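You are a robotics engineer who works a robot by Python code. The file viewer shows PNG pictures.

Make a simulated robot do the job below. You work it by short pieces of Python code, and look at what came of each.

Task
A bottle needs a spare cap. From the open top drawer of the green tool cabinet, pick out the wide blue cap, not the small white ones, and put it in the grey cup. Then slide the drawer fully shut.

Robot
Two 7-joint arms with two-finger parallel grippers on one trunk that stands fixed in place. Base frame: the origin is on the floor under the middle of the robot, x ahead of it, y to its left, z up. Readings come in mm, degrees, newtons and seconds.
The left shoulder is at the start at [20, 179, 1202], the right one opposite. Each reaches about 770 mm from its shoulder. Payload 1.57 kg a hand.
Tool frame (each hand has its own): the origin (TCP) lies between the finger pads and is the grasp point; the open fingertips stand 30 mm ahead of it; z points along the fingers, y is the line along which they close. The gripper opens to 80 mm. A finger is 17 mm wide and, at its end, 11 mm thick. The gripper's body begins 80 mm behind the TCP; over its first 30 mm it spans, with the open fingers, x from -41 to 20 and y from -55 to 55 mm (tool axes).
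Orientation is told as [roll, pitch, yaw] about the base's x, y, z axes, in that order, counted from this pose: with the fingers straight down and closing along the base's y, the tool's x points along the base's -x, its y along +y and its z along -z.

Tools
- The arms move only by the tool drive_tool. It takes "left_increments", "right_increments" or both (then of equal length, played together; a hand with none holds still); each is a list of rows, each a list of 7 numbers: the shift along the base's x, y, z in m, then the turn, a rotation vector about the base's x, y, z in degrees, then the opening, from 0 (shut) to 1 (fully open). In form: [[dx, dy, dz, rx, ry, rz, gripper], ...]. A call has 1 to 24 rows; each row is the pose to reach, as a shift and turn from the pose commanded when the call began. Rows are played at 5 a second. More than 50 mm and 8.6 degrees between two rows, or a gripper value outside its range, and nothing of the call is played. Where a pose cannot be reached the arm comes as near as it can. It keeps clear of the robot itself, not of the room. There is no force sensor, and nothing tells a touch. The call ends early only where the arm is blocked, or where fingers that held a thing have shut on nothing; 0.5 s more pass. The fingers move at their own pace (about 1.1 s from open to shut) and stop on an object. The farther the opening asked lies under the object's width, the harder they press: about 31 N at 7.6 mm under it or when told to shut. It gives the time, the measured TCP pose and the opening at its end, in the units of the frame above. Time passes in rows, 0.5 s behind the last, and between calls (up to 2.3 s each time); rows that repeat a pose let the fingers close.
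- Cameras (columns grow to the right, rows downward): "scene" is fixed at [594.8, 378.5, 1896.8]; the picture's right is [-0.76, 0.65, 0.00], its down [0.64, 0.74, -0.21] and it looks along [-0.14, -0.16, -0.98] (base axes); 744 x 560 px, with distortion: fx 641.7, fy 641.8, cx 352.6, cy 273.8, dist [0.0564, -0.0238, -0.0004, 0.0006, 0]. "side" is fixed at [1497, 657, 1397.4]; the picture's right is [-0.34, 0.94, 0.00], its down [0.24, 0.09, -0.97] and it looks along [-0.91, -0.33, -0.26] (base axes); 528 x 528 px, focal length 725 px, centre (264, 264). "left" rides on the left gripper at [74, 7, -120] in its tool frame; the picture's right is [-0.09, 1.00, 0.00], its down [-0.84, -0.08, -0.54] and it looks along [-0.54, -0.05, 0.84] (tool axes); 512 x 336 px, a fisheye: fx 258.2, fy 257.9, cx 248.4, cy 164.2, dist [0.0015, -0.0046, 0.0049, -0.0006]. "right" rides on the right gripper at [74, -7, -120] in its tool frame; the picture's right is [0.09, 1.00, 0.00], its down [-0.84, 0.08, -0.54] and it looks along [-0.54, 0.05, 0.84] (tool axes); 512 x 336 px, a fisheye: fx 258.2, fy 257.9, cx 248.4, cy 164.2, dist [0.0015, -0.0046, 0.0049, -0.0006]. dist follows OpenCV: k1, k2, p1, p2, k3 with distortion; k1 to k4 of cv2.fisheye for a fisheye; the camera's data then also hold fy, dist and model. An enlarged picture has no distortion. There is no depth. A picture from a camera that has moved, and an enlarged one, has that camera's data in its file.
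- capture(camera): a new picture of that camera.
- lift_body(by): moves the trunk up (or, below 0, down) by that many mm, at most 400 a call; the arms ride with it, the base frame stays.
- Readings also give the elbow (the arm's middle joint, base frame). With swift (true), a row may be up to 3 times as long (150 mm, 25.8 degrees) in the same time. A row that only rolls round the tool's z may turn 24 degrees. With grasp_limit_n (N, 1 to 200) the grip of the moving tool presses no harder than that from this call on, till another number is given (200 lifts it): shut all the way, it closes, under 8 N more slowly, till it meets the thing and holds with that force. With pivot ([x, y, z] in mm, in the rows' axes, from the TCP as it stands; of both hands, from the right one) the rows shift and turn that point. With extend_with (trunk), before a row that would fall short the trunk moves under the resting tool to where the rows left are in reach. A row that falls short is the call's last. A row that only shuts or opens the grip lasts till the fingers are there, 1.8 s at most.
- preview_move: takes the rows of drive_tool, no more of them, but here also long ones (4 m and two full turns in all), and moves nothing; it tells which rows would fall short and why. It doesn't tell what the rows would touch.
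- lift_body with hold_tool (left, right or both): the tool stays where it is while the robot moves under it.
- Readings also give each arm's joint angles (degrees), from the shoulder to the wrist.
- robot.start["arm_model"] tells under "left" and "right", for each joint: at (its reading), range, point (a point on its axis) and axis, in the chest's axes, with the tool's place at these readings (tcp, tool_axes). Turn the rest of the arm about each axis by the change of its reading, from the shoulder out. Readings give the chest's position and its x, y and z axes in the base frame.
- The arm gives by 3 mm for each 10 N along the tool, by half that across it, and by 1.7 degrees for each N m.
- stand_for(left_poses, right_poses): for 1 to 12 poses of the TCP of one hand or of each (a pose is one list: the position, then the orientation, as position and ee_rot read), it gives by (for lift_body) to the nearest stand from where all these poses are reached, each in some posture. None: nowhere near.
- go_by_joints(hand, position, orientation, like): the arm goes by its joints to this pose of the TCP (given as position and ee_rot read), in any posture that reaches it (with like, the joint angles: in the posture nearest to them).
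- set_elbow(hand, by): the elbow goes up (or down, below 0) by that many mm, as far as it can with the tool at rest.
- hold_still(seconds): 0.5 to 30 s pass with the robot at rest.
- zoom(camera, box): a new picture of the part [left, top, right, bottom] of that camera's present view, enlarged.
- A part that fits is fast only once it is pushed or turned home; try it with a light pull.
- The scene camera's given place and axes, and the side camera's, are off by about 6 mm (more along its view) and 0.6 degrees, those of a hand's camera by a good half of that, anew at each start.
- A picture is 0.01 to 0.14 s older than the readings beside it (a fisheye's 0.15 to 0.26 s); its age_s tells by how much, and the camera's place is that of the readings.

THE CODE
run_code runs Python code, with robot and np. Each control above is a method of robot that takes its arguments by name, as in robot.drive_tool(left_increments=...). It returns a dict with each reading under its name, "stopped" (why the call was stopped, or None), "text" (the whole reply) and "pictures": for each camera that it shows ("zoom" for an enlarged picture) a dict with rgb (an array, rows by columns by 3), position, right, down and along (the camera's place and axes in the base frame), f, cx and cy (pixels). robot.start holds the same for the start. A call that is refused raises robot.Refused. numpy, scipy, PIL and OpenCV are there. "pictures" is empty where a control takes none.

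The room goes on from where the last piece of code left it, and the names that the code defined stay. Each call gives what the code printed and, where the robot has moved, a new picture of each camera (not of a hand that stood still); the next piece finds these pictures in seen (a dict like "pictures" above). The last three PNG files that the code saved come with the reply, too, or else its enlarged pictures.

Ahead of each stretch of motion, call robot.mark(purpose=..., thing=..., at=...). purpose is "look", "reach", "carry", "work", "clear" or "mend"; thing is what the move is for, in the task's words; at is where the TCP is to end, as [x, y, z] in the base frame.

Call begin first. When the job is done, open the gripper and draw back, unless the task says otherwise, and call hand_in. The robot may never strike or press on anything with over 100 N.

Request:
begin()

```text
The code runs in /workdir/runs/start0.
clock: 0.0
left_position: [383.2, 402.0, 1243.4]
left_ee_rot: [0.0, 0.0, 0.0]
left_grip_width: 80.1
left_joint angles: [-24.0, 130.6, 31.6, 68.8, 124.3, -103.4, 2.6]
left_elbow: [122.3, 390.4, 1373.6]
right_position: [395.7, 64.0, 1303.0]
right_ee_rot: [0.0, 0.0, -0.1]
right_grip_width: 80.1
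right_joint angles: [130.0, -7.0, -91.0, 40.4, -57.6, 115.2, -125.4]
right_elbow: [238.4, -117.4, 1384.7]
trunk travel left (down, up): [-255.0, 315.0]
chest position: [0.4, 0.3, 1202.1]
chest axes: [[1.0, -0.0004, 0.0], [0.0004, 1.0, 0.0], [0.0, 0.0, 1.0]]
at 0 s; pictures: scene, right, left, side
```

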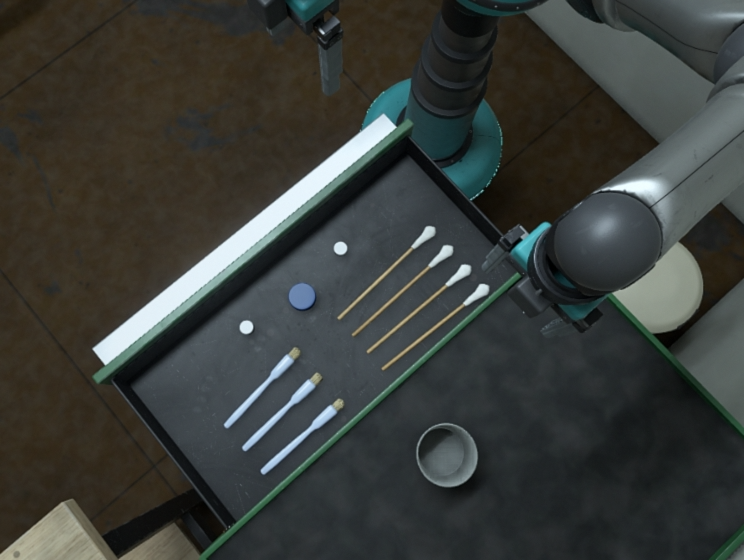

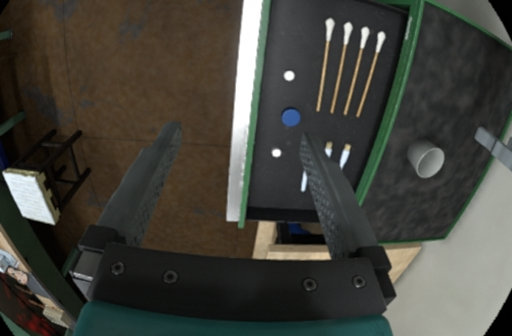

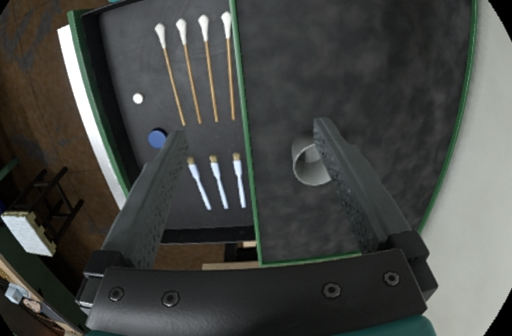

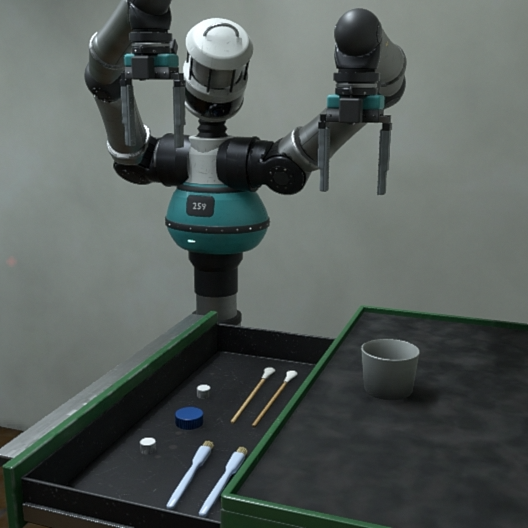

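```python
import json
print(robot.start.keys())
for k,v in robot.start.items():
    if k not in ('pictures',): print(k, v)
for c,p in robot.start['pictures'].items():
    print(c, {k:(v if k!='rgb' else v.shape) for k,v in p.items()})
from PIL import Image
z1=robot.zoom(camera='scene',box=[220,220,400,355])
z2=robot.zoom(camera='side',box=[0,290,264,528])
z3=robot.zoom(camera='side',box=[264,264,528,528])
for z in (z1,z2,z3):
    p=z['pictures']['zoom']; print({k:(v if k!='rgb' else v.shape) for k,v in p.items()})
```

```text
dict_keys(['stopped', 'text', 'clock', 'left_position', 'left_ee_rot', 'left_grip_width', 'left_joint angles', 'left_elbow', 'right_position', 'right_ee_rot', 'right_grip_width', 'right_joint angles', 'right_elbow', 'trunk travel left (down, up)', 'chest position', 'chest axes', 'pictures', 'arm_model'])
stopped None
text clock: 0.0
left_position: [383.2, 402.0, 1243.4]
left_ee_rot: [0.0, 0.0, 0.0]
left_grip_width: 80.1
left_joint angles: [-24.0, 130.6, 31.6, 68.8, 124.3, -103.4, 2.6]
left_elbow: [122.3, 390.4, 1373.6]
right_position: [395.7, 64.0, 1303.0]
right_ee_rot: [0.0, 0.0, -0.1]
right_grip_width: 80.1
right_joint angles: [130.0, -7.0, -91.0, 40.4, -57.6, 115.2, -125.4]
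right_elbow: [238.4, -117.4, 1384.7]
trunk travel left (down, up): [-255.0, 315.0]
chest position: [0.4, 0.3, 1202.1]
chest axes: [[1.0, -0.0004, 0.0], [0.0004, 1.0, 0.0], [0.0, 0.0, 1.0]]
clock 0.0
left_position [383.2, 402.0, 1243.4]
left_ee_rot [0.0, 0.0, 0.0]
left_grip_width 80.1
left_joint angles [-24.0, 130.6, 31.6, 68.8, 124.3, -103.4, 2.6]
left_elbow [122.3, 390.4, 1373.6]
right_position [395.7, 64.0, 1303.0]
right_ee_rot [0.0, 0.0, -0.1]
right_grip_width 80.1
right_joint angles [130.0, -7.0, -91.0, 40.4, -57.6, 115.2, -125.4]
right_elbow [238.4, -117.4, 1384.7]
trunk travel left (down, up) [-255.0, 315.0]
chest position [0.4, 0.3, 1202.1]
chest axes [[1.0, -0.0004, 0.0], [0.0004, 1.0, 0.0], [0.0, 0.0, 1.0]]
arm_model {'left': {'at': [-24.04, 130.64, 31.65, 68.75, 124.29, -103.36, 2.56], 'range': [[-66.0, 170.0], [-23.0, 147.0], [-147.0, 147.0], [2.0, 144.0], [-164.0, 164.0], [-115.0, 115.0], [-172.0, 172.0]], 'point': [[20.0, 113.2, 0.0], [20.0, 179.2, 0.0], [43.2, 245.5, 52.0], [123.9, 390.5, 173.7], [204.8, 410.3, 209.1], [382.5, 402.3, 251.4], [382.5, 402.4, 196.4]], 'axis': [[0.0, -1.0, 0.0], [0.9133, 0.0, -0.4074], [-0.2653, -0.7588, -0.5948], [0.2161, 0.5544, -0.8037], [-0.9719, 0.0435, -0.2313], [-0.0447, -0.999, -0.0001], [-0.0003, -0.0001, 1.0]], 'slides': [False, False, False, False, False, False, False], 'tcp': [382.5, 402.4, 41.4], 'tool_axes': [[-1.0, 0.0001, -0.0003], [0.0001, 1.0, 0.0001], [0.0003, 0.0001, -1.0]]}, 'right': {'at': [130.03, -7.03, -91.03, 40.43, -57.65, 115.16, -125.39], 'range': [[-66.0, 170.0], [-23.0, 147.0], [-147.0, 147.0], [2.0, 144.0], [-164.0, 164.0], [-115.0, 115.0], [-172.0, 172.0]], 'point': [[20.0, -113.2, 0.0], [20.0, -179.2, 0.0], [86.4, -168.5, 55.8], [239.0, -115.5, 183.3], [299.9, -71.3, 233.6], [395.9, 63.4, 311.5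], [395.9, 63.4, 256.5]], 'axis': [[0.0, -1.0, 0.0], [0.6432, 0.0, -0.7657], [0.7599, 0.1224, 0.6384], [-0.6448, 0.0179, 0.7642], [0.5252, 0.7367, 0.4259], [-0.8142, 0.5806, -0.0003], [0.0007, 0.0005, -1.0]], 'slides': [False, False, False, False, False, False, False], 'tcp': [396.0, 63.5, 101.5], 'tool_axes': [[-1.0, 0.0017, -0.0007], [0.0017, 1.0, 0.0005], [0.0007, 0.0005, -1.0]]}}
scene {'position': array([ 594.8,  378.5, 1896.8]), 'right': array([-0.7572,  0.6532,  0.    ]), 'down': array([ 0.6383,  0.7399, -0.2123]), 'along': array([-0.1387, -0.1607, -0.9772]), 'f': 641.7, 'cx': 352.6, 'cy': 273.8, 'fy': 641.8, 'dist': array([ 0.0564, -0.0238, -0.0004,  0.0006,  0.    ]), 'model': 'radial', 'age_s': 0.027, 'rgb': (560, 744, 3)}
right {'position': array([ 321.9,   55.5, 1424.9]), 'right': array([-0.0901,  0.9959,  0.0013]), 'down': array([0.8372, 0.075 , 0.5419]), 'along': array([ 0.5395,  0.0498, -0.8405]), 'f': 258.2, 'cx': 248.4, 'cy': 164.2, 'fy': 257.9, 'dist': array([ 0.0015, -0.0046,  0.0049, -0.0006]), 'model': 'fisheye', 'age_s': 0.219, 'rgb': (336, 512, 3)}
left {'position': array([ 310. ,  409.2, 1364.1]), 'right': array([9.260e-02, 9.957e-01, 7.000e-04]), 'down': array([ 0.8374, -0.0782,  0.5409]), 'along': array([ 0.5386, -0.0494, -0.8411]), 'f': 258.2, 'cx': 248.4, 'cy': 164.2, 'fy': 257.9, 'dist': array([ 0.0015, -0.0046,  0.0049, -0.0006]), 'model': 'fisheye', 'age_s': 0.2, 'rgb': (336, 512, 3)}
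side {'position': array([1497. ,  657. , 1397.4]), 'right': array([-0.3449,  0.9387,  0.    ]), 'down': array([ 0.2408,  0.0885, -0.9665]), 'along': array([-0.9072, -0.3333, -0.2565]), 'f': 725.3, 'cx': 264.0, 'cy': 264.0, 'age_s': 0.036, 'rgb': (528, 528, 3)}
{'position': array([ 594.8,  378.5, 1896.8]), 'right': array([-0.7572,  0.6532,  0.    ]), 'down': array([ 0.6383,  0.7399, -0.2123]), 'along': array([-0.1387, -0.1607, -0.9772]), 'f': 2656.4, 'cx': 547.8, 'cy': 225.3, 'age_s': 0.027, 'rgb': (564, 744, 3)}
{'position': array([1497. ,  657. , 1397.4]), 'right': array([-0.3449,  0.9387,  0.    ]), 'down': array([ 0.2408,  0.0885, -0.9665]), 'along': array([-0.9072, -0.3333, -0.2565]), 'f': 1450.7, 'cx': 528.0, 'cy': 0.0, 'age_s': 0.036, 'rgb': (528, 528, 3)}
{'position': array([1497. ,  657. , 1397.4]), 'right': array([-0.3449,  0.9387,  0.    ]), 'down': array([ 0.2408,  0.0885, -0.9665]), 'along': array([-0.9072, -0.3333, -0.2565]), 'f': 1450.7, 'cx': 0.0, 'cy': 0.0, 'age_s': 0.036, 'rgb': (528, 528, 3)}
at 0 s; pictures: 002_zoom.png, 003_zoom.png, 004_zoom.png
```

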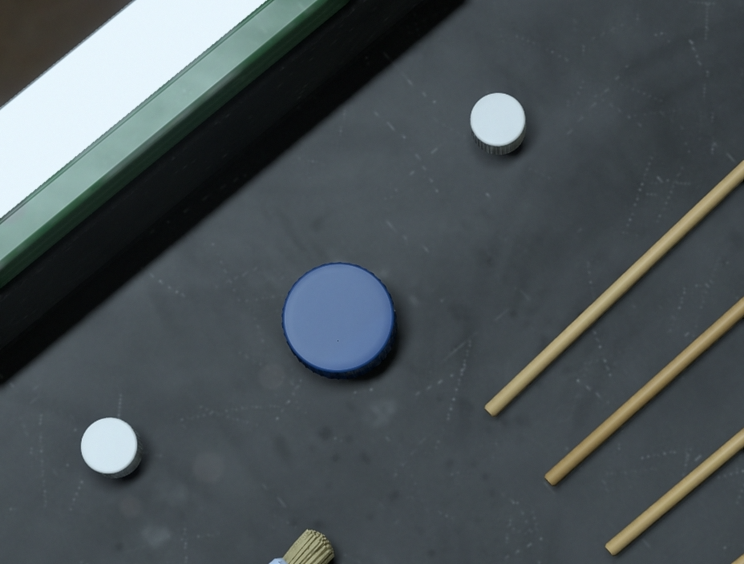

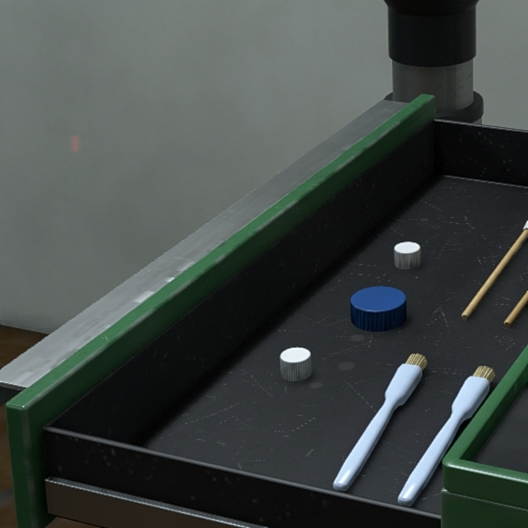

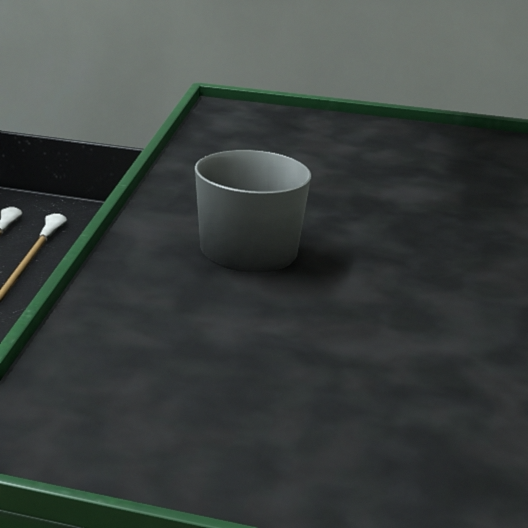

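```python
import cv2
np.set_printoptions(precision=1,suppress=True)
def ray(p,u,v):
    K=np.array([[p['f'],0,p['cx']],[0,p.get('fy',p['f']),p['cy']],[0,0,1.]])
    pt=np.array([[[u,v]]],float)
    m=p.get('model')
    if m=='fisheye': x,y=cv2.fisheye.undistortPoints(pt,K,np.array(p['dist'],float))[0,0]
    elif m=='radial': x,y=cv2.undistortPoints(pt,K,np.array(p['dist'],float))[0,0]
    else: x,y=(u-p['cx'])/p['f'],(v-p['cy'])/p['f']
    d=x*np.array(p['right'])+y*np.array(p['down'])+np.array(p['along'])
    return np.array(p['position'],float),d/np.linalg.norm(d)
def proj(p,X):
    X=np.array(X,float)-p['position']
    c=np.array([X@p['right'],X@p['down'],X@p['along']])
    K=np.array([[p['f'],0,p['cx']],[0,p.get('fy',p['f']),p['cy']],[0,0,1.]])
    m=p.get('model')
    if m=='fisheye': return cv2.fisheye.projectPoints(c.reshape(1,1,3),np.zeros(3),np.zeros(3),K,np.array(p['dist'],float))[0][0,0]
    if m=='radial': return cv2.projectPoints(c.reshape(1,1,3),np.zeros(3),np.zeros(3),K,np.array(p['dist'],float))[0][0,0]
    return np.array([p['cx']+p['f']*c[0]/c[2],p['cy']+p['f']*c[1]/c[2]])
def tri(*rs):
    A=np.zeros((3,3));b=np.zeros(3)
    for o,d in rs:
        M=np.eye(3)-np.outer(d,d);A+=M;b+=M@o
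    X=np.linalg.solve(A,b)
    return X,np.array([np.linalg.norm(np.cross(X-o,d)) for o,d in rs])
def atz(r,z):
    o,d=r; return o+d*(z-o[2])/d[2]
S=robot.start['pictures']
Z1,Z2,Z3=[z['pictures']['zoom'] for z in (z1,z2,z3)]
print('blue',tri(ray(Z1,339,317),ray(Z2,378,299)))
print('blue4',tri(ray(Z1,339,317),ray(Z2,378,299),ray(S['right'],290.5,117),ray(S['left'],157,138)))
print('white near',tri(ray(Z1,498,119),ray(Z2,407,248)), tri(ray(Z1,498,119),ray(Z2,407,248),ray(S['right'],289,75.5),ray(S['left'],138,98)))
print('white far',tri(ray(Z1,109,446),ray(Z2,295,356)))
zs=[robot.zoom(camera='scene',box=[390,400,510,510]),robot.zoom(camera='scene',box=[60,310,200,420]),robot.zoom(camera='scene',box=[340,90,460,180])]
Z4,Z5,Z6=[z['pictures']['zoom'] for z in zs]
```

```text
blue (array([536.3, 179.5, 865. ]), array([3.8, 3.8]))
blue4 (array([538.9, 179.2, 865.5]), array([5.6, 2.6, 4.3, 2.8]))
white near (array([436. , 158.8, 863.2]), array([3.8, 3.8])) (array([439.7, 159.4, 864.8]), array([5.8, 2.8, 3.5, 2.5]))
white far (array([637.3, 159.7, 862.1]), array([3.6, 3.6]))
at 0 s; pictures: 005_zoom.png, 006_zoom.png, 007_zoom.png
```

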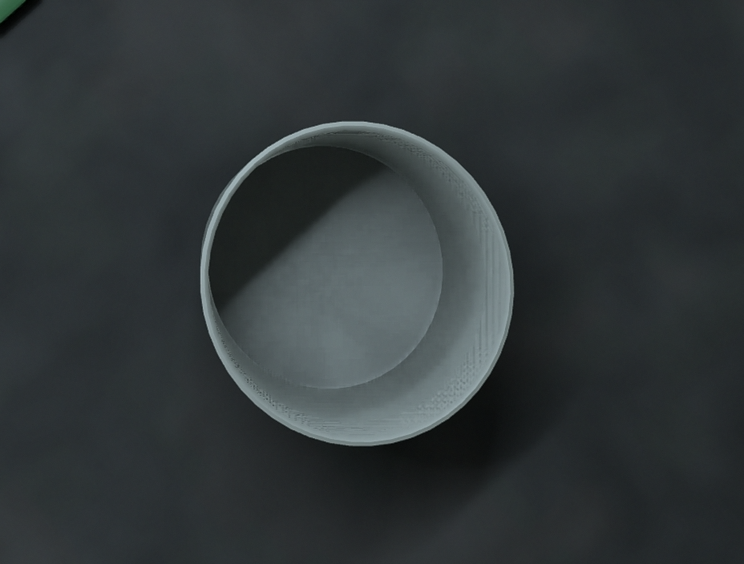

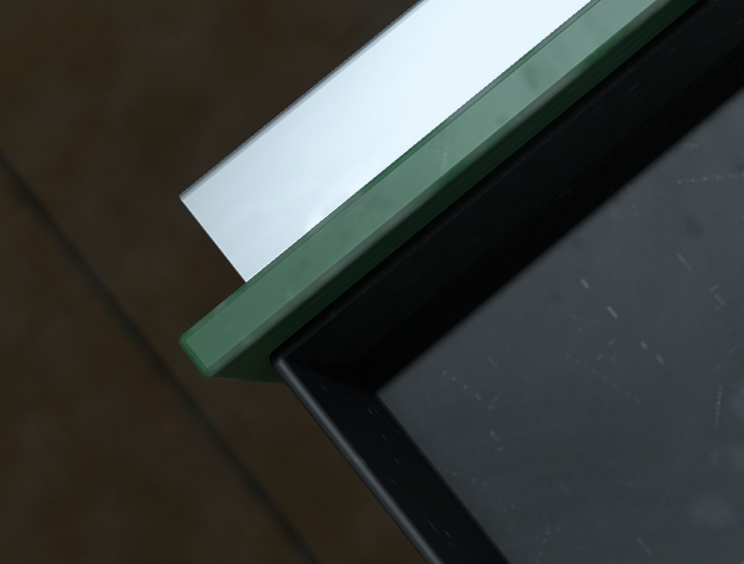

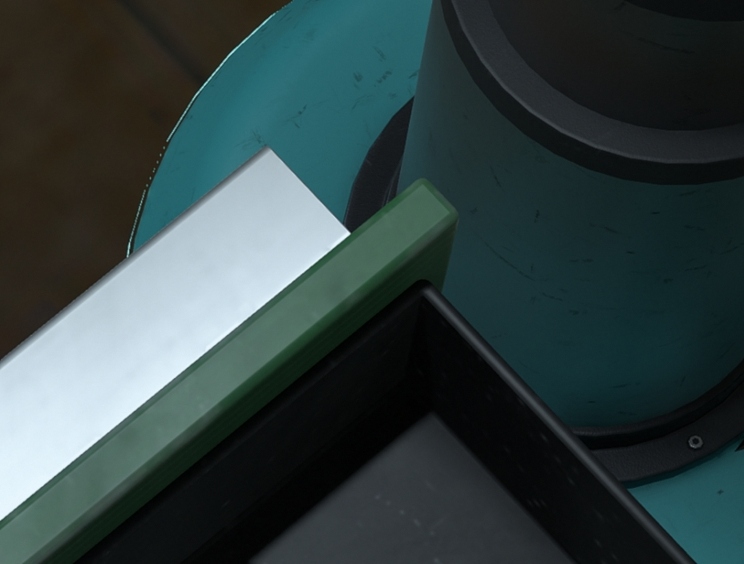

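```python
zs=[robot.zoom(camera='right',box=[200,50,400,250]),robot.zoom(camera='left',box=[40,0,300,260]),robot.zoom(camera='side',box=[0,400,128,528])]
Z7,Z8,Z9=[z['pictures']['zoom'] for z in zs]
for p in (Z7,Z8,Z9): print({k:(v if k!='rgb' else v.shape) for k,v in p.items()})
```

```text
{'position': array([ 321.9,   55.5, 1424.9]), 'right': array([-0.1,  1. ,  0. ]), 'down': array([0.8, 0.1, 0.5]), 'along': array([ 0.5,  0. , -0.8]), 'f': 545.3, 'cx': 114.4, 'cy': 296.8, 'age_s': 0.219, 'rgb': (512, 512, 3)}
{'position': array([ 310. ,  409.2, 1364.1]), 'right': array([0.1, 1. , 0. ]), 'down': array([ 0.8, -0.1,  0.5]), 'along': array([ 0.5, -0. , -0.8]), 'f': 333.0, 'cx': 432.5, 'cy': 340.6, 'age_s': 0.2, 'rgb': (512, 512, 3)}
{'position': array([1497. ,  657. , 1397.4]), 'right': array([-0.3,  0.9,  0. ]), 'down': array([ 0.2,  0.1, -1. ]), 'along': array([-0.9, -0.3, -0.3]), 'f': 2992.0, 'cx': 1089.0, 'cy': -561.0, 'age_s': 0.036, 'rgb': (528, 528, 3)}
at 0 s; pictures: 008_zoom.png, 009_zoom.png, 010_zoom.png
```

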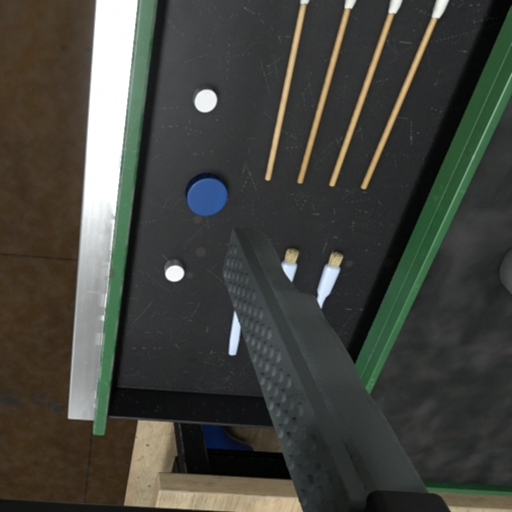

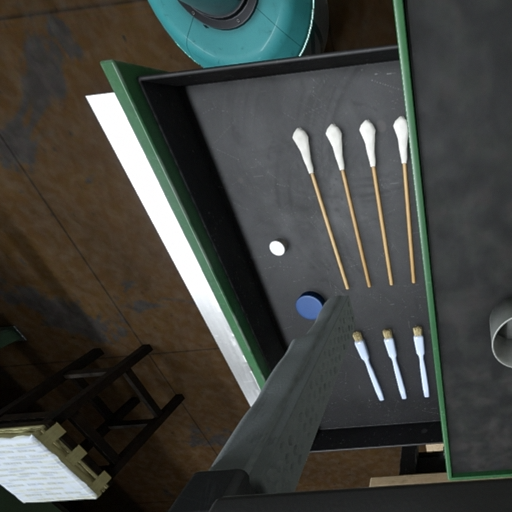

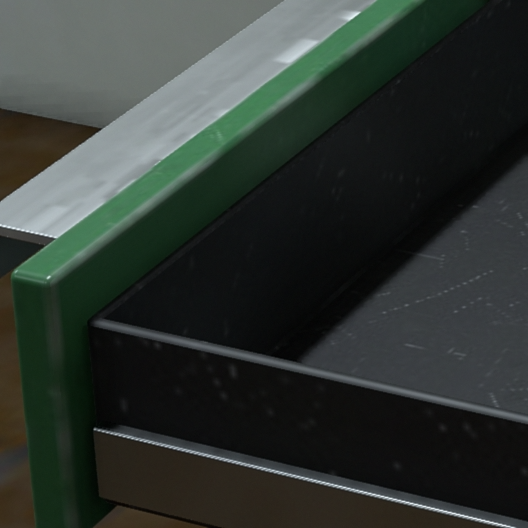

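```python
np.set_printoptions(precision=1,suppress=True)
print('front far outer',tri(ray(Z5,179,342),ray(Z9,12,273),ray(Z7,93,435)))
print('front far inner',tri(ray(Z5,207,376),ray(Z9,52,280),ray(Z7,104,435)))
print('front near outer',tri(ray(Z6,423,178),ray(Z2,420,94),ray(Z8,100,63)))
print('front near inner',tri(ray(Z6,459,213),ray(Z2,435,96),ray(Z8,112,60)))
print('lip near outer',tri(ray(Z6,268,147),ray(Z2,381,99),ray(Z8,85,96)))
print('lip near inner',tri(ray(Z6,351,233),ray(Z2,410,102),ray(Z8,115,93)))
print('lip far outer',tri(ray(Z5,180,198),ray(Z7,69,418)))
print('lip far inner',tri(ray(Z5,246,282),ray(Z9,56,239),ray(Z7,94,420)))
print('floor near corner',tri(ray(Z6,432,413),ray(Z2,441,176),ray(Z8,186,86)))
print('wall far corner top',tri(ray(Z5,275,358),ray(Z9,92,321)))
print('cup rim',tri(ray(Z4,357,283),ray(Z3,253,171)),tri(ray(Z4,357,283),ray(Z3,253,171),ray(S['right'],430.5,162)))
print('blue',tri(ray(Z1,339,317),ray(Z2,378,299),ray(Z7,207,197),ray(Z8,309,307)), tri(ray(Z7,207,197),ray(Z8,309,307)))
print('cab corner far',tri(ray(S['scene'],201,556),ray(Z2,443,462),ray(Z8,447,478)))
print('cab corner near',atz(ray(Z3,194,84),950))
zs=[robot.zoom(camera='side',box=[160,385,220,445]),robot.zoom(camera='side',box=[345,325,435,415]),robot.zoom(camera='side',box=[190,438,280,528])]
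Z10,Z11,Z12=[z['pictures']['zoom'] for z in zs]
```

```text
front far outer (array([854.9,  79.6, 925.8]), array([5.7, 2. , 3.7]))
front far inner (array([854.2,  93.5, 925.8]), array([5.1, 1.9, 3.2]))
front near outer (array([223.4,  78.2, 928.1]), array([5.5, 5.3, 1.7]))
front near inner (array([222.4,  92.5, 927.9]), array([4.5, 3.6, 1.5]))
lip near outer (array([247.5,  45.1, 926.8]), array([4.9, 4.3, 1.4]))
lip near inner (array([247.8,  77.8, 927.4]), array([5.1, 4.8, 1.9]))
lip far outer (array([829.1,  47.1, 924.1]), array([3.5, 3.5]))
lip far inner (array([830.8,  77.8, 923.6]), array([5.7, 3.4, 2.3]))
floor near corner (array([238.5, 108.3, 848.7]), array([5.9, 6.9, 2.6]))
wall far corner top (array([840.8,  97.5, 904.8]), array([3.8, 3.8]))
cup rim (array([ 535.9,  496.7, 1018.9]), array([2.6, 2.6])) (array([ 538.5,  494.8, 1017.4]), array([5.7, 1.7, 6.2]))
blue (array([540.2, 180. , 867.6]), array([6.2, 2.5, 3.3, 2.8])) (array([545. , 178.7, 861.3]), array([0.5, 0.5]))
cab corner far (array([874.2, 383.9, 967. ]), array([5.1, 4. , 3.8]))
cab corner near [152.  366.8 950. ]
at 0 s; pictures: 011_zoom.png, 012_zoom.png, 013_zoom.png
```

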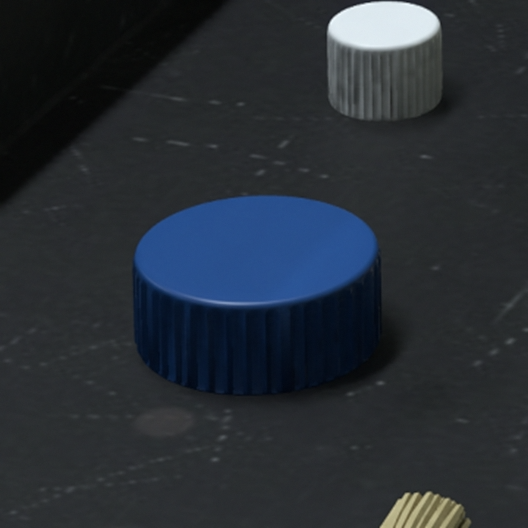

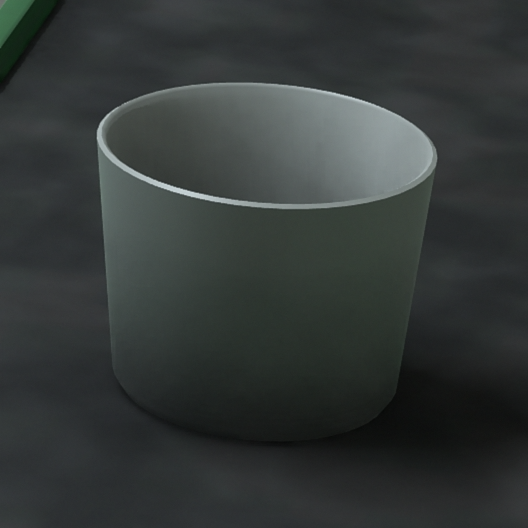

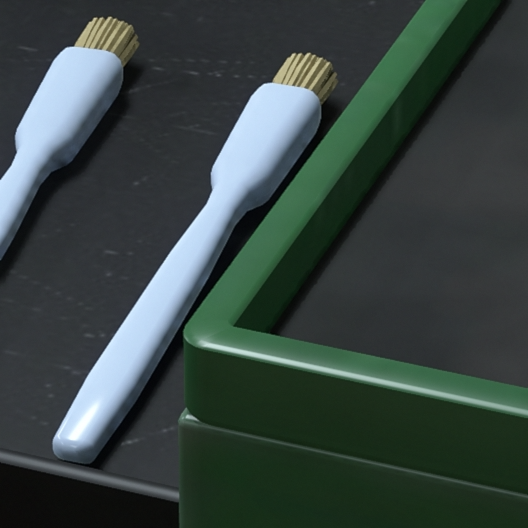

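```python
zs=[robot.zoom(camera='side',box=[295,85,415,205]),robot.zoom(camera='side',box=[95,40,215,160]),robot.zoom(camera='scene',box=[465,215,625,345])]
Z13,Z14,Z15=[z['pictures']['zoom'] for z in zs]
L0=np.array(robot.start['left_position']);R0=np.array(robot.start['right_position'])
for nm,Z,P in (('L side',Z13,L0),('R side',Z14,R0),('L scene',Z15,L0)):
    for sy in (-1,1):
        print(nm,sy,[proj(Z,P+[dx,sy*dy,-30]) for dx in (-8.5,8.5) for dy in (40,51)])
def size(Z,px,X): return px/Z['f']*((np.array(X)-Z['position'])@Z['along'])
print('cap dia',size(Z10,248,[540,180,866]),size(Z1,114,[540,180,866]))
print('cup rim',size(Z11,340,[538,495,1018]),size(Z4,313,[538,495,1018]),'inner',size(Z4,301,[538,495,1018]),'bottom inner',size(Z4,234,[538,495,958]), 'bottom outer',size(Z11,286,[538,495,955]))
for z in (866,850,848,846): print(z,proj(Z10,[536.3+22*.9,176+22*.44,z]))
for z,r in ((1018,41),(960,35),(955,35),(950,35)): print(z,proj(Z11,[536+r*.98,494+r*.17,z]))
```

```text
L side -1 [array([165.7, 462.5]), array([136.6, 460.9]), array([153.5, 469.6]), array([124. , 467.9])]
L side 1 [array([383.6, 474.8]), array([414.4, 476.5]), array([374.1, 482.1]), array([405.2, 483.9])]
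R side -1 [array([203.7, 467.1]), array([178.9, 466.1]), array([181.7, 471.2]), array([156.8, 470.2])]
R side 1 [array([387.8, 474.3]), array([413.8, 475.3]), array([367.8, 478.6]), array([394. , 479.6])]
L scene -1 [array([162. , 224.9]), array([131.9, 192.6]), array([112.6, 268.1]), array([ 82.5, 235.7])]
L scene 1 [array([385.7, 464.5]), array([417.1, 498.2]), array([336.2, 509.5]), array([367.6, 543.4])]
cap dia 45.20557940747936 44.92354750037644
cup rim 81.60347566564049 79.9009364794075 inner 76.83764179010115 bottom inner 63.8647522218208 bottom outer 69.7290085305384
866 [259.  300.4]
850 [261.4 381.3]
848 [261.7 391.3]
846 [261.9 401.4]
1018 [264.3 208.9]
960 [253.7 428.2]
955 [252.8 447.6]
950 [251.9 467. ]
at 0 s; pictures: 014_zoom.png, 015_zoom.png, 016_zoom.png
```

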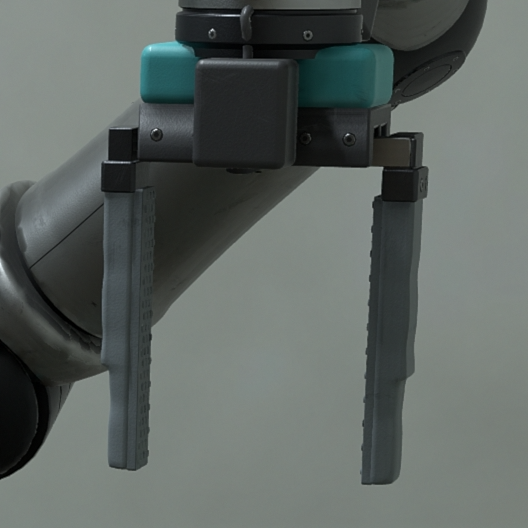

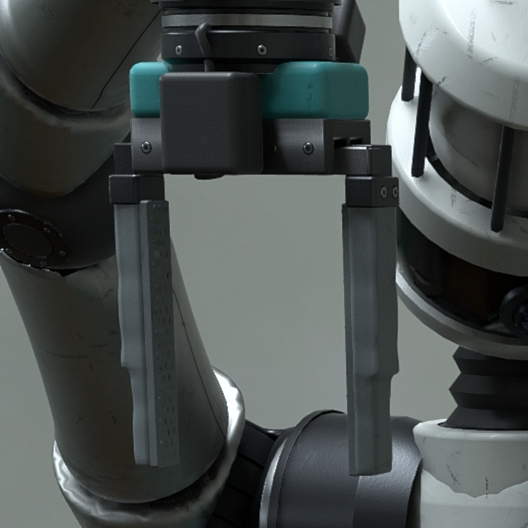

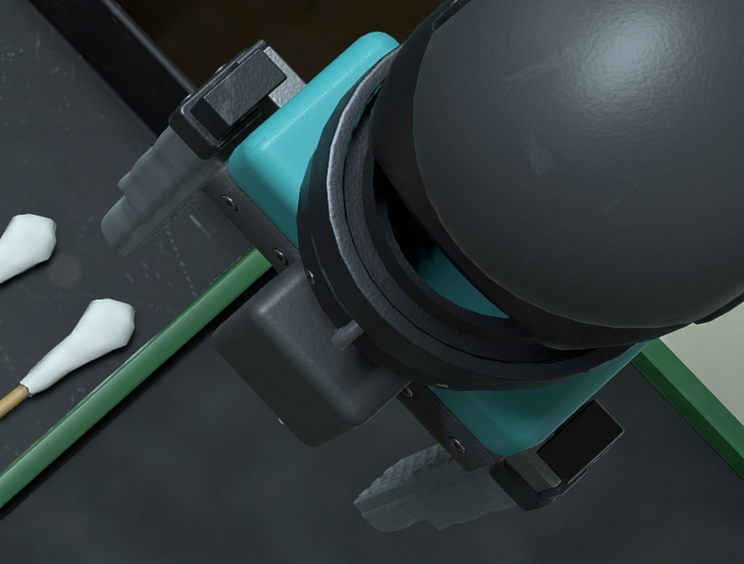

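```python
from scipy.spatial.transform import Rotation as Rot
from scipy.optimize import least_squares
R_base=np.diag([-1.,1,-1])
def Rtool(rpy): return Rot.from_euler('xyz',rpy,degrees=True).as_matrix()@R_base
def rpy_of(R): return Rot.from_matrix(R@R_base.T).as_euler('xyz',degrees=True)
cams=['scene','side','left','right']
def corr(p,c):
    # c: 6 params in the camera's own axes (mm, deg)
    A=np.array([p['right'],p['down'],p['along']],float).T
    U,_,Vt=np.linalg.svd(A);A=U@Vt
    B=A@Rot.from_rotvec(np.radians(c[3:])).as_matrix()
    q={k:v for k,v in p.items() if k!='rgb'}
    q['position']=np.array(p['position'])+A@c[:3];q['right'],q['down'],q['along']=B.T
    return q
obs={
'blue':[('scene',Z1,339,317),('side',Z10,258,250),('right',Z7,207,197),('left',Z8,309,307)],
'wn':[('scene',Z1,498,119),('side',Z10,384,26),('right',Z7,206,100.5),('left',Z8,276.5,247.5)],
'wf':[('scene',Z1,109,446),('side',Z2,295,356),('right',Z7,175,273)],
'ffo':[('scene',Z5,179,342),('side',Z9,12,273),('right',Z7,93,435)],
'ffi':[('scene',Z5,207,376),('side',Z9,52,280),('right',Z7,104,435)],
'fno':[('scene',Z6,423,178),('side',Z2,420,94),('left',Z8,100,63)],
'fni':[('scene',Z6,459,213),('side',Z2,435,96),('left',Z8,112,60)],
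'lno':[('scene',Z6,268,147),('side',Z2,381,99),('left',Z8,85,96)],
'lni':[('scene',Z6,351,233),('side',Z2,410,102),('left',Z8,115,93)],
'lfo':[('scene',Z5,180,198),('right',Z7,69,418)],
'floorc':[('scene',Z6,432,413),('side',Z2,441,176),('left',Z8,186,86)],
'cup':[('scene',Z4,357,283),('side',Z11,267,145),('right',S['right'],430.5,162)],
'sw1':[('scene',Z1,491,411),('side',Z2,465,317),('right',Z7,268,179),('left',Z8,346.5,289)],
'sw2':[('scene',Z1,550,481),('side',Z2,507,323),('right',Z7,301,182),('left',Z8,368.5,287)],
'sw3':[('scene',Z1,611,550),('right',Z7,333,185),('left',Z8,391,285)],
}
known=[('side',Z13,136,470,L0+[8.5,-40,-30]),('side',Z13,362,484,L0+[8.5,40,-30]),
('side',Z14,159,466,R0+[8.5,-40,-30]),('side',Z14,349,474,R0+[8.5,40,-30]),
('scene',Z15,123,256,L0+[8.5,-40,-30]),('scene',Z15,354,503,L0+[8.5,40,-30])]
def BA():
    names=list(obs)
    X0=np.concatenate([tri(*[ray(p,u,v) for c,p,u,v in obs[n]])[0] for n in names])
    def res(x):
        C=dict(zip(cams,x[:24].reshape(4,6)));X=x[24:].reshape(-1,3);r=[]
        for c in cams:
            s=1 if c in('scene','side') else .55
            r+=list(C[c]/(s*np.array([4,4,7,.4,.4,.4])))
        def e(c,p,u,v,P,sg):
            q=corr(p,C[c]);o,d=ray(q,u,v);w=P-o;w=w-d*(w@d);return list(w/sg)
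        for n,P in zip(names,X):
            for c,p,u,v in obs[n]: r+=e(c,p,u,v,P,.8)
        for c,p,u,v,P in known: r+=e(c,p,u,v,P,1.2)
        return np.array(r)
    s=least_squares(res,np.r_[np.zeros(24),X0],loss='soft_l1')
    return dict(zip(cams,s.x[:24].reshape(4,6))),dict(zip(names,s.x[24:].reshape(-1,3))),s.cost
C,PT,cost=BA();print(cost)
for k,v in C.items():print(k,np.round(v,2).tolist())
for k,v in PT.items():print(k,v)
for pitch in (0,-10,-15,-20,-25):
    print(pitch,robot.stand_for(left_poses=[[535,180,885,0,pitch,0],[535,493,1037,0,pitch,30]])['text'])
```

```text
17.52913992986306
scene [-0.8, -1.19, 3.63, -0.31, -0.12, 0.07]
side [-3.81, 0.12, 7.29, 0.02, 0.5, -0.07]
left [0.15, -1.56, 5.24, 0.1, 0.07, -0.12]
right [1.44, 0.62, -2.37, -0.05, 0.64, -0.05]
blue [540.1 185.6 870.4]
wn [440.6 165.5 868.4]
wf [640.1 165.7 867.9]
ffo [854.5  86.7 930.3]
ffi [853.7 100.4 930.3]
fno [228.3  85.7 931.9]
fni [227.2  99.7 931.6]
lno [252.   52.9 930.5]
lni [252.2  85.1 931. ]
lfo [830.3  53.1 927.1]
floorc [243.  115.7 853.3]
cup [ 539.3  498.6 1020.5]
sw1 [519.  250.9 856.7]
sw2 [518.9 287.  857.6]
sw3 [518.4 323.3 859. ]
0 by: None
-10 by: None
-15 by: None
-20 by: 0.0
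-25 by: 0.0
at 0 s; pictures: scene, side
```

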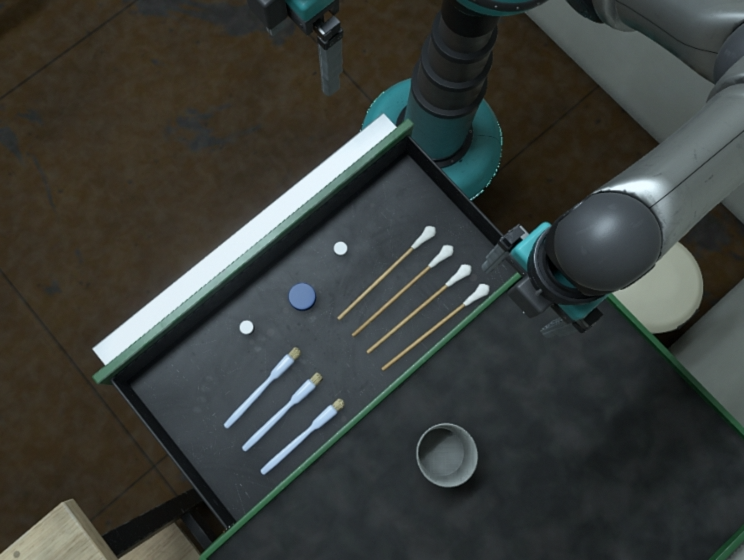

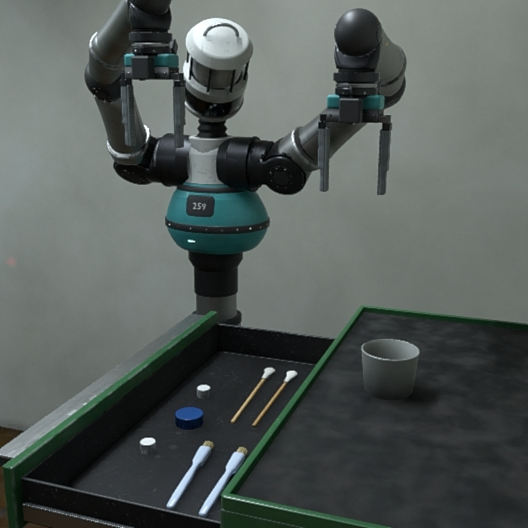

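```python
cmd={'left':[L0.copy(),Rtool([0,0,0]),1.0],'right':[R0.copy(),Rtool([0,0,0]),1.0]}
def row(hand,P,R,g):
    P0,Rr,_=cmd[hand]
    return [*((np.array(P)-P0)/1000).tolist(),*np.degrees(Rot.from_matrix(R@Rr.T).as_rotvec()).tolist(),float(g)]
def path(hand,pts,rpy=None,g=None,n=10,ramp=.25,rot_span=(0,1),g_span=(0,1)):
    # Bezier through control points pts (the last is the end), trapezoid speed
    P0,Rr,g0=cmd[hand]
    R1=Rr if rpy is None else Rtool(rpy); g1=g0 if g is None else g
    cp=np.array([P0]+[np.array(p,float) for p in pts])
    from scipy.special import comb
    t=np.linspace(0,1,400);k=len(cp)-1
    B=sum(comb(k,i)*((1-t)**(k-i)*t**i)[:,None]*cp[i] for i in range(k+1))
    s=np.r_[0,np.cumsum(np.linalg.norm(np.diff(B,axis=0),axis=1))];s=s/s[-1] if s[-1]>0 else t
    v=np.minimum(1,np.minimum(t,1-t)/ramp)+.02;u=np.cumsum(v);u=(u-u[0])/(u[-1]-u[0])
    rv=Rot.from_matrix(R1@Rr.T).as_rotvec();out=[]
    for i in range(1,n+1):
        a=np.interp(i/n,t,u)
        P=np.array([np.interp(a,s,B[:,j]) for j in range(3)])
        ar=np.clip((a-rot_span[0])/(rot_span[1]-rot_span[0]),0,1);ag=np.clip((a-g_span[0])/(g_span[1]-g_span[0]),0,1)
        out.append((P,Rot.from_rotvec(rv*ar).as_matrix()@Rr,g0+(g1-g0)*ag))
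    return out
def prev(hand,poses):
    r=robot.preview_move(**{hand+'_increments':[row(hand,*p) for p in poses]});print(r['text']);return r
def go(hand,poses,**kw):
    r=robot.drive_tool(**{hand+'_increments':[row(hand,*p) for p in poses]},**kw)
    cmd[hand]=[np.array(poses[-1][0],float),poses[-1][1],poses[-1][2]]
    print(r['text']);print('stopped',r['stopped'],'cmd',cmd[hand][0],rpy_of(cmd[hand][1]));return r
Rg=Rtool([0,-22,0]);Rc=Rtool([0,-22,30])
G=np.array([540,185.5,864.5]);Tg=G-23*Rg[:,2];Tpre=Tg-55*Rg[:,2]
Tc=np.array([539.3,498.6,1014])-23*Rc[:,2]
print(Tg,Tpre,Tc)
p1=path('left',[Tpre-120*Rg[:,2],Tpre],[0,-22,0],0.82,n=14)
prev('left',p1+[(Tg,Rg,.8),(Tg+[-10,0,150],Rg,.8),(Tc+[0,0,50],Rc,.8),(Tc,Rc,.8),(Tc+[0,0,50],Rc,.8),([520,10,1000],Rg,0),([520,10,935],Rg,0),([520,350,935],Rg,0)])
for rpy,x in (([0,-45,60],420),([0,-45,90],400),([0,-60,60],480),([0,-60,50],500)):
    Rr=Rtool(rpy);print(rpy,x)
    prev('right',[([x,-20,950],Rr,0),([x,150,950],Rr,0),([x,340,950],Rr,0)])
```

```text
[531.4 185.5 885.8] [510.8 185.5 936.8] [ 531.8  494.3 1035.3]
left hand would fall short: row 15, 16, 20, 21, 22 (row 15: joint 1, 2 at its end (1 is at the shoulder); short by 47.0 mm and 0.0 degrees; another posture of the arm reaches the last pose; with extend_with the robot looks for a place from which the rows are in reach)
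[0, -45, 60] 420
every row is in reach
[0, -45, 90] 400
right hand would fall short: row 1, 2, 3 (row 1: joint 7 at its end (1 is at the shoulder); short by 104.0 mm and 28.0 degrees; another posture of the arm reaches the last pose; with extend_with the robot looks for a place from which the rows are in reach)
[0, -60, 60] 480
every row is in reach
[0, -60, 50] 500
every row is in reach
at 0 s; pictures: scene, side
```

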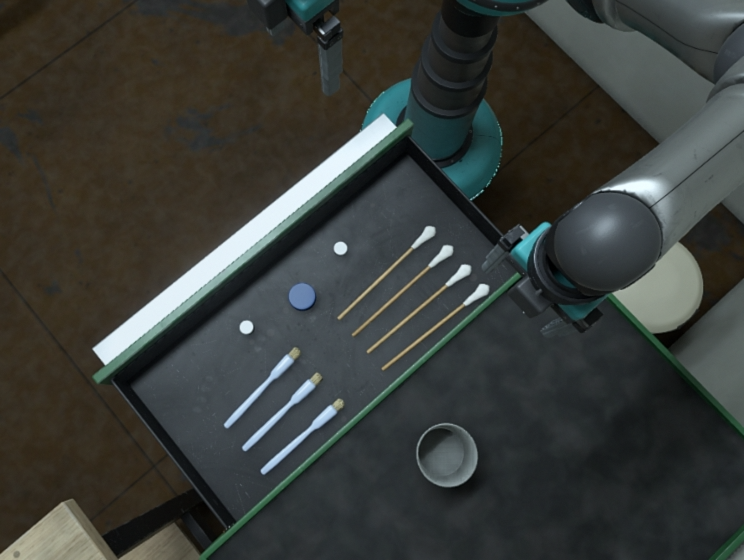

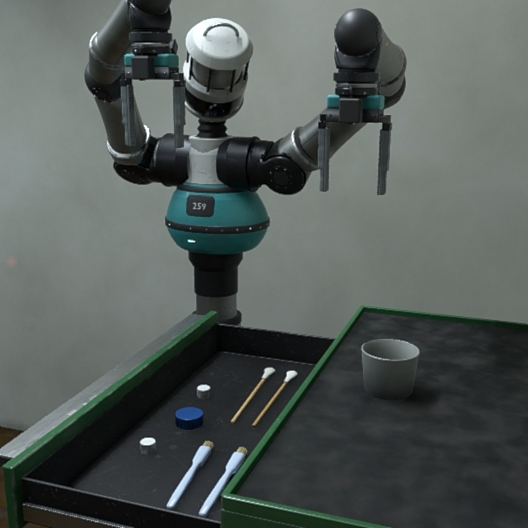

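```python
AM=robot.start['arm_model']
def fk(hand,q,cz=1202.1):
    m=AM[hand];R=np.eye(3);t=np.zeros(3);pts=[]
    for i in range(7):
        p=np.array(m['point'][i]);a=np.array(m['axis'][i]);a=a/np.linalg.norm(a)
        pts.append(R@p+t+[0,0,cz])
        Ri=Rot.from_rotvec(a*np.radians(q[i]-m['at'][i])).as_matrix()
        t=t+R@(p-Ri@p);R=R@Ri
    return R@np.array(m['tcp'])+t+[0,0,cz],R@np.array(m['tool_axes']).T,np.array(pts)
def ik(hand,P,Rt,q0,cz=1202.1,mg=2,w=.01):
    rg=np.array(AM[hand]['range']);lo,hi=rg[:,0]+mg,rg[:,1]-mg
    q0=np.clip(q0,lo+.01,hi-.01)
    def f(q):
        p,R,_=fk(hand,q,cz);return np.r_[p-P,3*np.degrees(Rot.from_matrix(R@Rt.T).as_rotvec()),w*(q-q0)]
    s=least_squares(f,q0,bounds=(lo,hi));return s.x,np.linalg.norm(s.fun[:6])
for dz in (0,-50,-80,-110):
    q=np.array(AM['left']['at']);print('dz',dz)
    for p in p1: q,e=ik('left',p[0],p[1],q,1202.1+dz)
    for nm,P,Rt in (('pre',Tpre,Rg),('g',Tg,Rg),('up',Tg+[-10,0,150],Rg),('abv',Tc+[0,0,40],Rc),('cup',Tc,Rc)):
        q,e=ik('left',P,Rt,q,1202.1+dz);print(' ',nm,q,round(e,1),fk('left',q,1202.1+dz)[2][3])
print('other branch')
for q0 in ([50,40,-60,50,100,-60,0],[60,30,100,50,100,-60,0],[80,20,140,50,150,-60,0],[40,30,0,50,0,60,0]):
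    q,e=ik('left',Tg,Rg,np.array(q0,float));print(q,round(e,1),fk('left',q)[2][3])
```

```text
dz 0
  pre [-64.  145.   36.9  98.   84.9 -37.7  63.9] 8.4 [ 253.1  332.3 1290.6]
  g [-64.  145.   28.4  98.4  78.8 -24.2  68.9] 47.0 [ 252.3  335.2 1287.7]
  up [-55.1 145.   42.8  94.  100.4 -50.3  50.7] 0.0 [ 236.5  330.5 1328. ]
  abv [-59.6 128.7  42.7  52.8 109.3 -64.   24.9] 0.0 [ 200.7  394.3 1283.8]
  cup [-63.6 127.7  42.1  54.9 108.7 -58.7  26.7] 0.0 [ 202.5  397.9 1269.2]
dz -50
  pre [-59.2 145.   40.   97.4  92.8 -44.7  57.9] 0.0 [ 245.   331.3 1261. ]
  g [-64.  145.   36.3  95.2  87.6 -34.8  60.1] 19.8 [ 253.1  332.5 1240.3]
  up [-50.5 144.5  45.7  92.  105.7 -56.6  46.2] 0.0 [ 224.8  331.6 1295.1]
  abv [-56.1 131.4  43.7  47.4 110.9 -70.6  21.4] 0.0 [ 203.5  384.7 1250.8]
  cup [-58.7 129.2  42.7  52.  109.7 -65.3  24.3] 0.0 [ 200.8  392.8 1237.5]
dz -80
  pre [-54.9 145.   39.9  97.5  97.6 -46.9  54.6] 0.0 [ 236.3  331.4 1247.3]
  g [-64.  145.   41.7  92.8  91.4 -42.4  55.9] 7.2 [ 253.4  330.8 1212.4]
  up [-49.7 143.6  50.1  90.  106.6 -62.2  44.2] 0.0 [ 220.4  334.6 1268. ]
  abv [-55.9 133.3  47.6  42.1 109.8 -75.6  18.9] 0.0 [ 208.6  376.8 1226.9]
  cup [-57.7 130.1  46.5  48.8 108.3 -70.2  22.6] 0.0 [ 202.2  388.8 1214.2]
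dz -110
  pre [-51.2 145.   40.3  96.9 102.1 -49.7  51.3] 0.0 [ 227.6  331.2 1231.4]
  g [-62.8 145.   45.6  91.1  94.8 -48.6  52.6] 0.0 [ 251.5  329.7 1189. ]
  up [-48.7 143.6  53.6  87.2 108.  -67.2  42.1] 0.0 [ 217.2  333.9 1243.1]
  abv [-56.3 136.6  50.9  34.2 109.5 -80.6  15. ] 0.0 [ 218.4  363.3 1203.2]
  cup [-56.9 131.9  49.5  44.1 107.6 -74.9  20.2] 0.0 [ 206.5  381.5 1191.6]
other branch
[ 59.6  39.4 -67.2  85.6  52.  -74.2  43.5] 0.0 [ 234.   343.9 1089.4]
[ 69.9 -16.2 145.    4.  162.  -66.4  42.7] 135.2 [ 279.   113.5 1082.8]
[105.7 -21.  145.   81.2  86.7  36.4 118.7] 15.1 [ 293.6   90.  1255.2]
[ 37.3  19.9 -23.2  85.6  23.9 -92.6  20.2] 0.0 [209.2 267.6 997.1]
at 0 s; pictures: none, as the robot has not moved
```

```python
Z16=robot.zoom(camera='side',box=[0,435,60,495])['pictures']['zoom']
im=Z16['rgb'].astype(float)/255
Image.fromarray((np.clip(im*1.8,0,1)**.6*255).astype('uint8')).save('lip.png')
def aty(r,y):
    o,d=r;return o+d*(y-o[1])/d[1]
print('lip lower edge',aty(ray(corr(Z9,C['side']),0,275),55.5), 'lip top outer',aty(ray(corr(Z9,C['side']),0,205),53))
for dz in (-110,):
  for rpy,x in (([0,-60,60],480),([0,-75,60],500),([0,-85,60],520),([0,-80,70],480),([0,-80,80],450),([0,-80,90],420)):
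    q=np.array(AM['right']['at']);Rr=Rtool(rpy);print(rpy,x)
    P0=R0+[0,0,dz];T1=np.array([x,20,920])-30*Rr[:,2];rv=Rot.from_matrix(Rr@R_base.T).as_rotvec();em=0
    for a in np.linspace(0,1,15)[1:]:
        q,e=ik('right',P0+(T1-P0)*a,Rot.from_rotvec(rv*a).as_matrix()@R_base,q,1202.1+dz);em=max(e,em)
    print('  start',q,round(em,1),fk('right',q,1202.1+dz)[2][3])
    for y in np.linspace(0,340,8): q,e=ik('right',T1+[0,y,0],Rr,q,1202.1+dz)
    print('  end',q,round(e,1),fk('right',q,1202.1+dz)[2][3])
```

```text
lip lower edge [824.3  55.5 906.8] lip top outer [818.5  53.  927.3]
[0, -60, 60] 480
  start [  94.6   48.8 -106.2  112.  -100.9   17.3 -170. ] 0.0 [ 232.2 -380.5 1101.2]
  end [  82.9  -15.1  -91.7   62.4 -126.2   31.7 -144.7] 0.0 [ 291.7  -76.2 1057.4]
[0, -75, 60] 500
  start [  84.8   49.9 -105.   106.6 -131.2   -2.6 -148.2] 0.0 [ 227.1 -384.2 1065.8]
  end [  67.3  -12.4  -81.1   62.1 -152.6   20.4 -141.8] 0.0 [278.7 -89.5 988.8]
[0, -85, 60] 520
  start [  68.2   47.9  -89.8   98.3 -149.1  -11.3 -139.2] 0.0 [ 220.9 -376.2 1011.8]
  end [  59.2  -15.1  -73.2   52.6 -161.4    5.9 -146.8] 0.0 [259.6 -77.1 958.8]
[0, -80, 70] 480
  start [  99.7   43.8 -130.3  100.6 -124.   -28.3 -150.9] 0.0 [ 244.9 -365.4 1112. ]
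  end [  70.2   -9.1  -88.6   61.1 -120.1    4.6 -169.2] 0.0 [ 286.6 -105.3  996.7]
[0, -80, 80] 450
  start [ 105.9   39.2 -141.    97.7 -130.   -41.5 -144.5] 10.4 [ 254.  -349.4 1136. ]
  end [  88.4  -12.  -118.6   60.7 -110.2  -17.9 -149.6] 0.0 [ 299.3  -94.5 1070.6]
[0, -80, 90] 420
  start [ 105.4   38.2 -141.    94.4 -141.6  -49.7 -136.8] 28.5 [ 257.1 -345.3 1134.6]
  end [  90.3  -13.7 -123.6   57.5 -126.4  -28.6 -131.5] 0.0 [ 297.4  -87.3 1078.1]
at 0 s; pictures: lip.png
```

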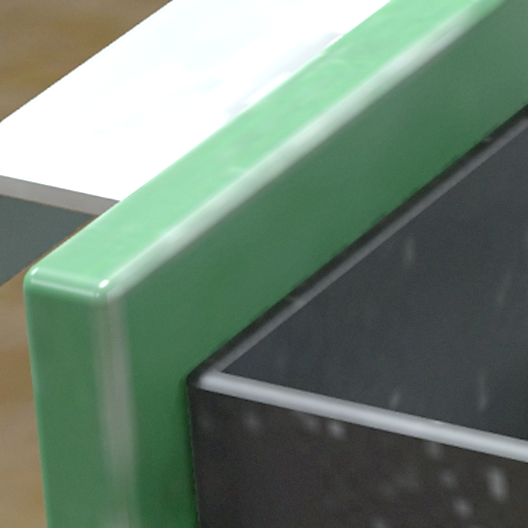

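```python
robot.mark(purpose='reach',thing='wide blue cap',at=Tg.round(1).tolist())
r=robot.lift_body(by=-110);print(r['text'])
cz=r['chest position'][2]
for h in cmd: cmd[h][0]=np.array(r[h+'_position'])
p1=path('left',[Tpre-90*Rg[:,2],Tpre],[0,-22,0],0.82,n=12)
for p in p1: print(p[0])
prev('left',p1+[(Tg,Rg,.8),(Tg+[-10,0,60],Rg,.8),(Tg+[-10,80,150],Rg,.8),(Tc+[0,0,36],Rc,.8),(Tc,Rc,.8),(Tc-80*Rc[:,2],Rc,.8)])
```

```text
clock: 1.9
left_position: [383.1, 402.6, 1134.0]
left_ee_rot: [0.0, -0.1, 0.0]
left_grip_width: 80.1
left_joint angles: [-24.1, 130.7, 31.7, 68.7, 124.3, -103.4, 2.5]
left_elbow: [123.4, 389.7, 1266.5]
right_position: [396.2, 63.0, 1193.6]
right_ee_rot: [0.1, -0.1, -0.1]
right_grip_width: 80.1
right_joint angles: [130.1, -7.1, -91.0, 40.2, -57.7, 115.3, -125.5]
right_elbow: [242.0, -113.5, 1274.9]
trunk travel left (down, up): [-145.0, 425.0]
chest position: [0.1, 0.0, 1091.6]
chest axes: [[1.0, 0.0, 0.0001], [0.0, 1.0, 0.0001], [-0.0001, -0.0001, 1.0]]
[ 385.6  397.  1131. ]
[ 392.3  381.6 1122.8]
[ 403.4  356.6 1108.9]
[ 416.8  327.5 1091.6]
[ 430.5  299.1 1073.4]
[ 444.4  271.7 1054. ]
[ 458.6  245.6 1033. ]
[ 473.2  221.6 1009.9]
[488.3 201.2 983.9]
[500.9 189.2 959.2]
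[508.3 185.8 942.8]
[510.8 185.5 936.8]
every row is in reach
at 2 s; pictures: scene, right, left, side
```

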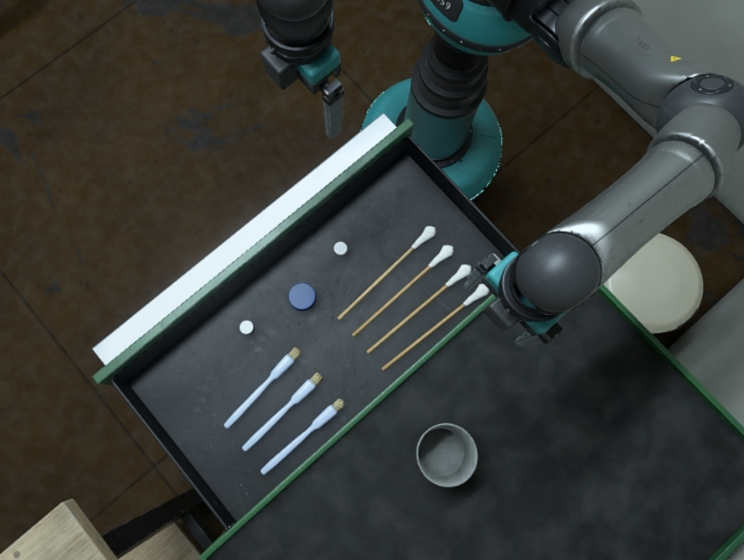

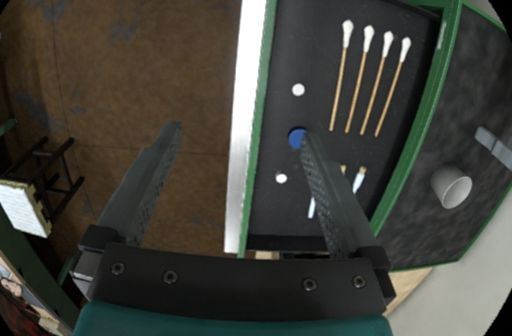

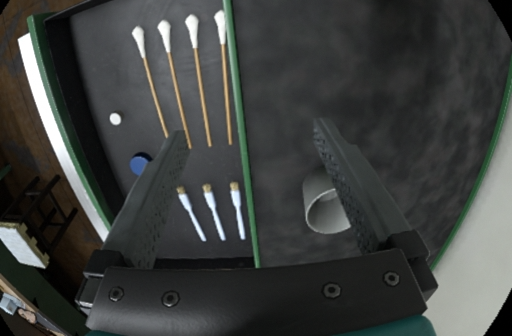

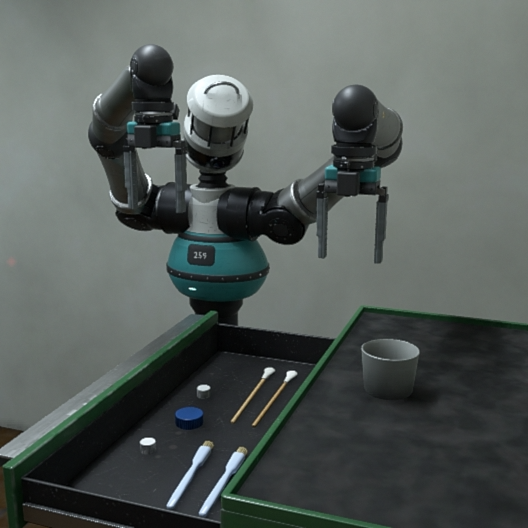

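```python
S1=dict(seen)
zs=[robot.zoom(camera='left',box=[280,150,380,250]),robot.zoom(camera='left',box=[90,70,270,250]),robot.zoom(camera='right',box=[415,150,490,225])]
Z17,Z18,Z19=[z['pictures']['zoom'] for z in zs]
```

```text
at 2 s; pictures: 033_zoom.png, 034_zoom.png, 035_zoom.png
```

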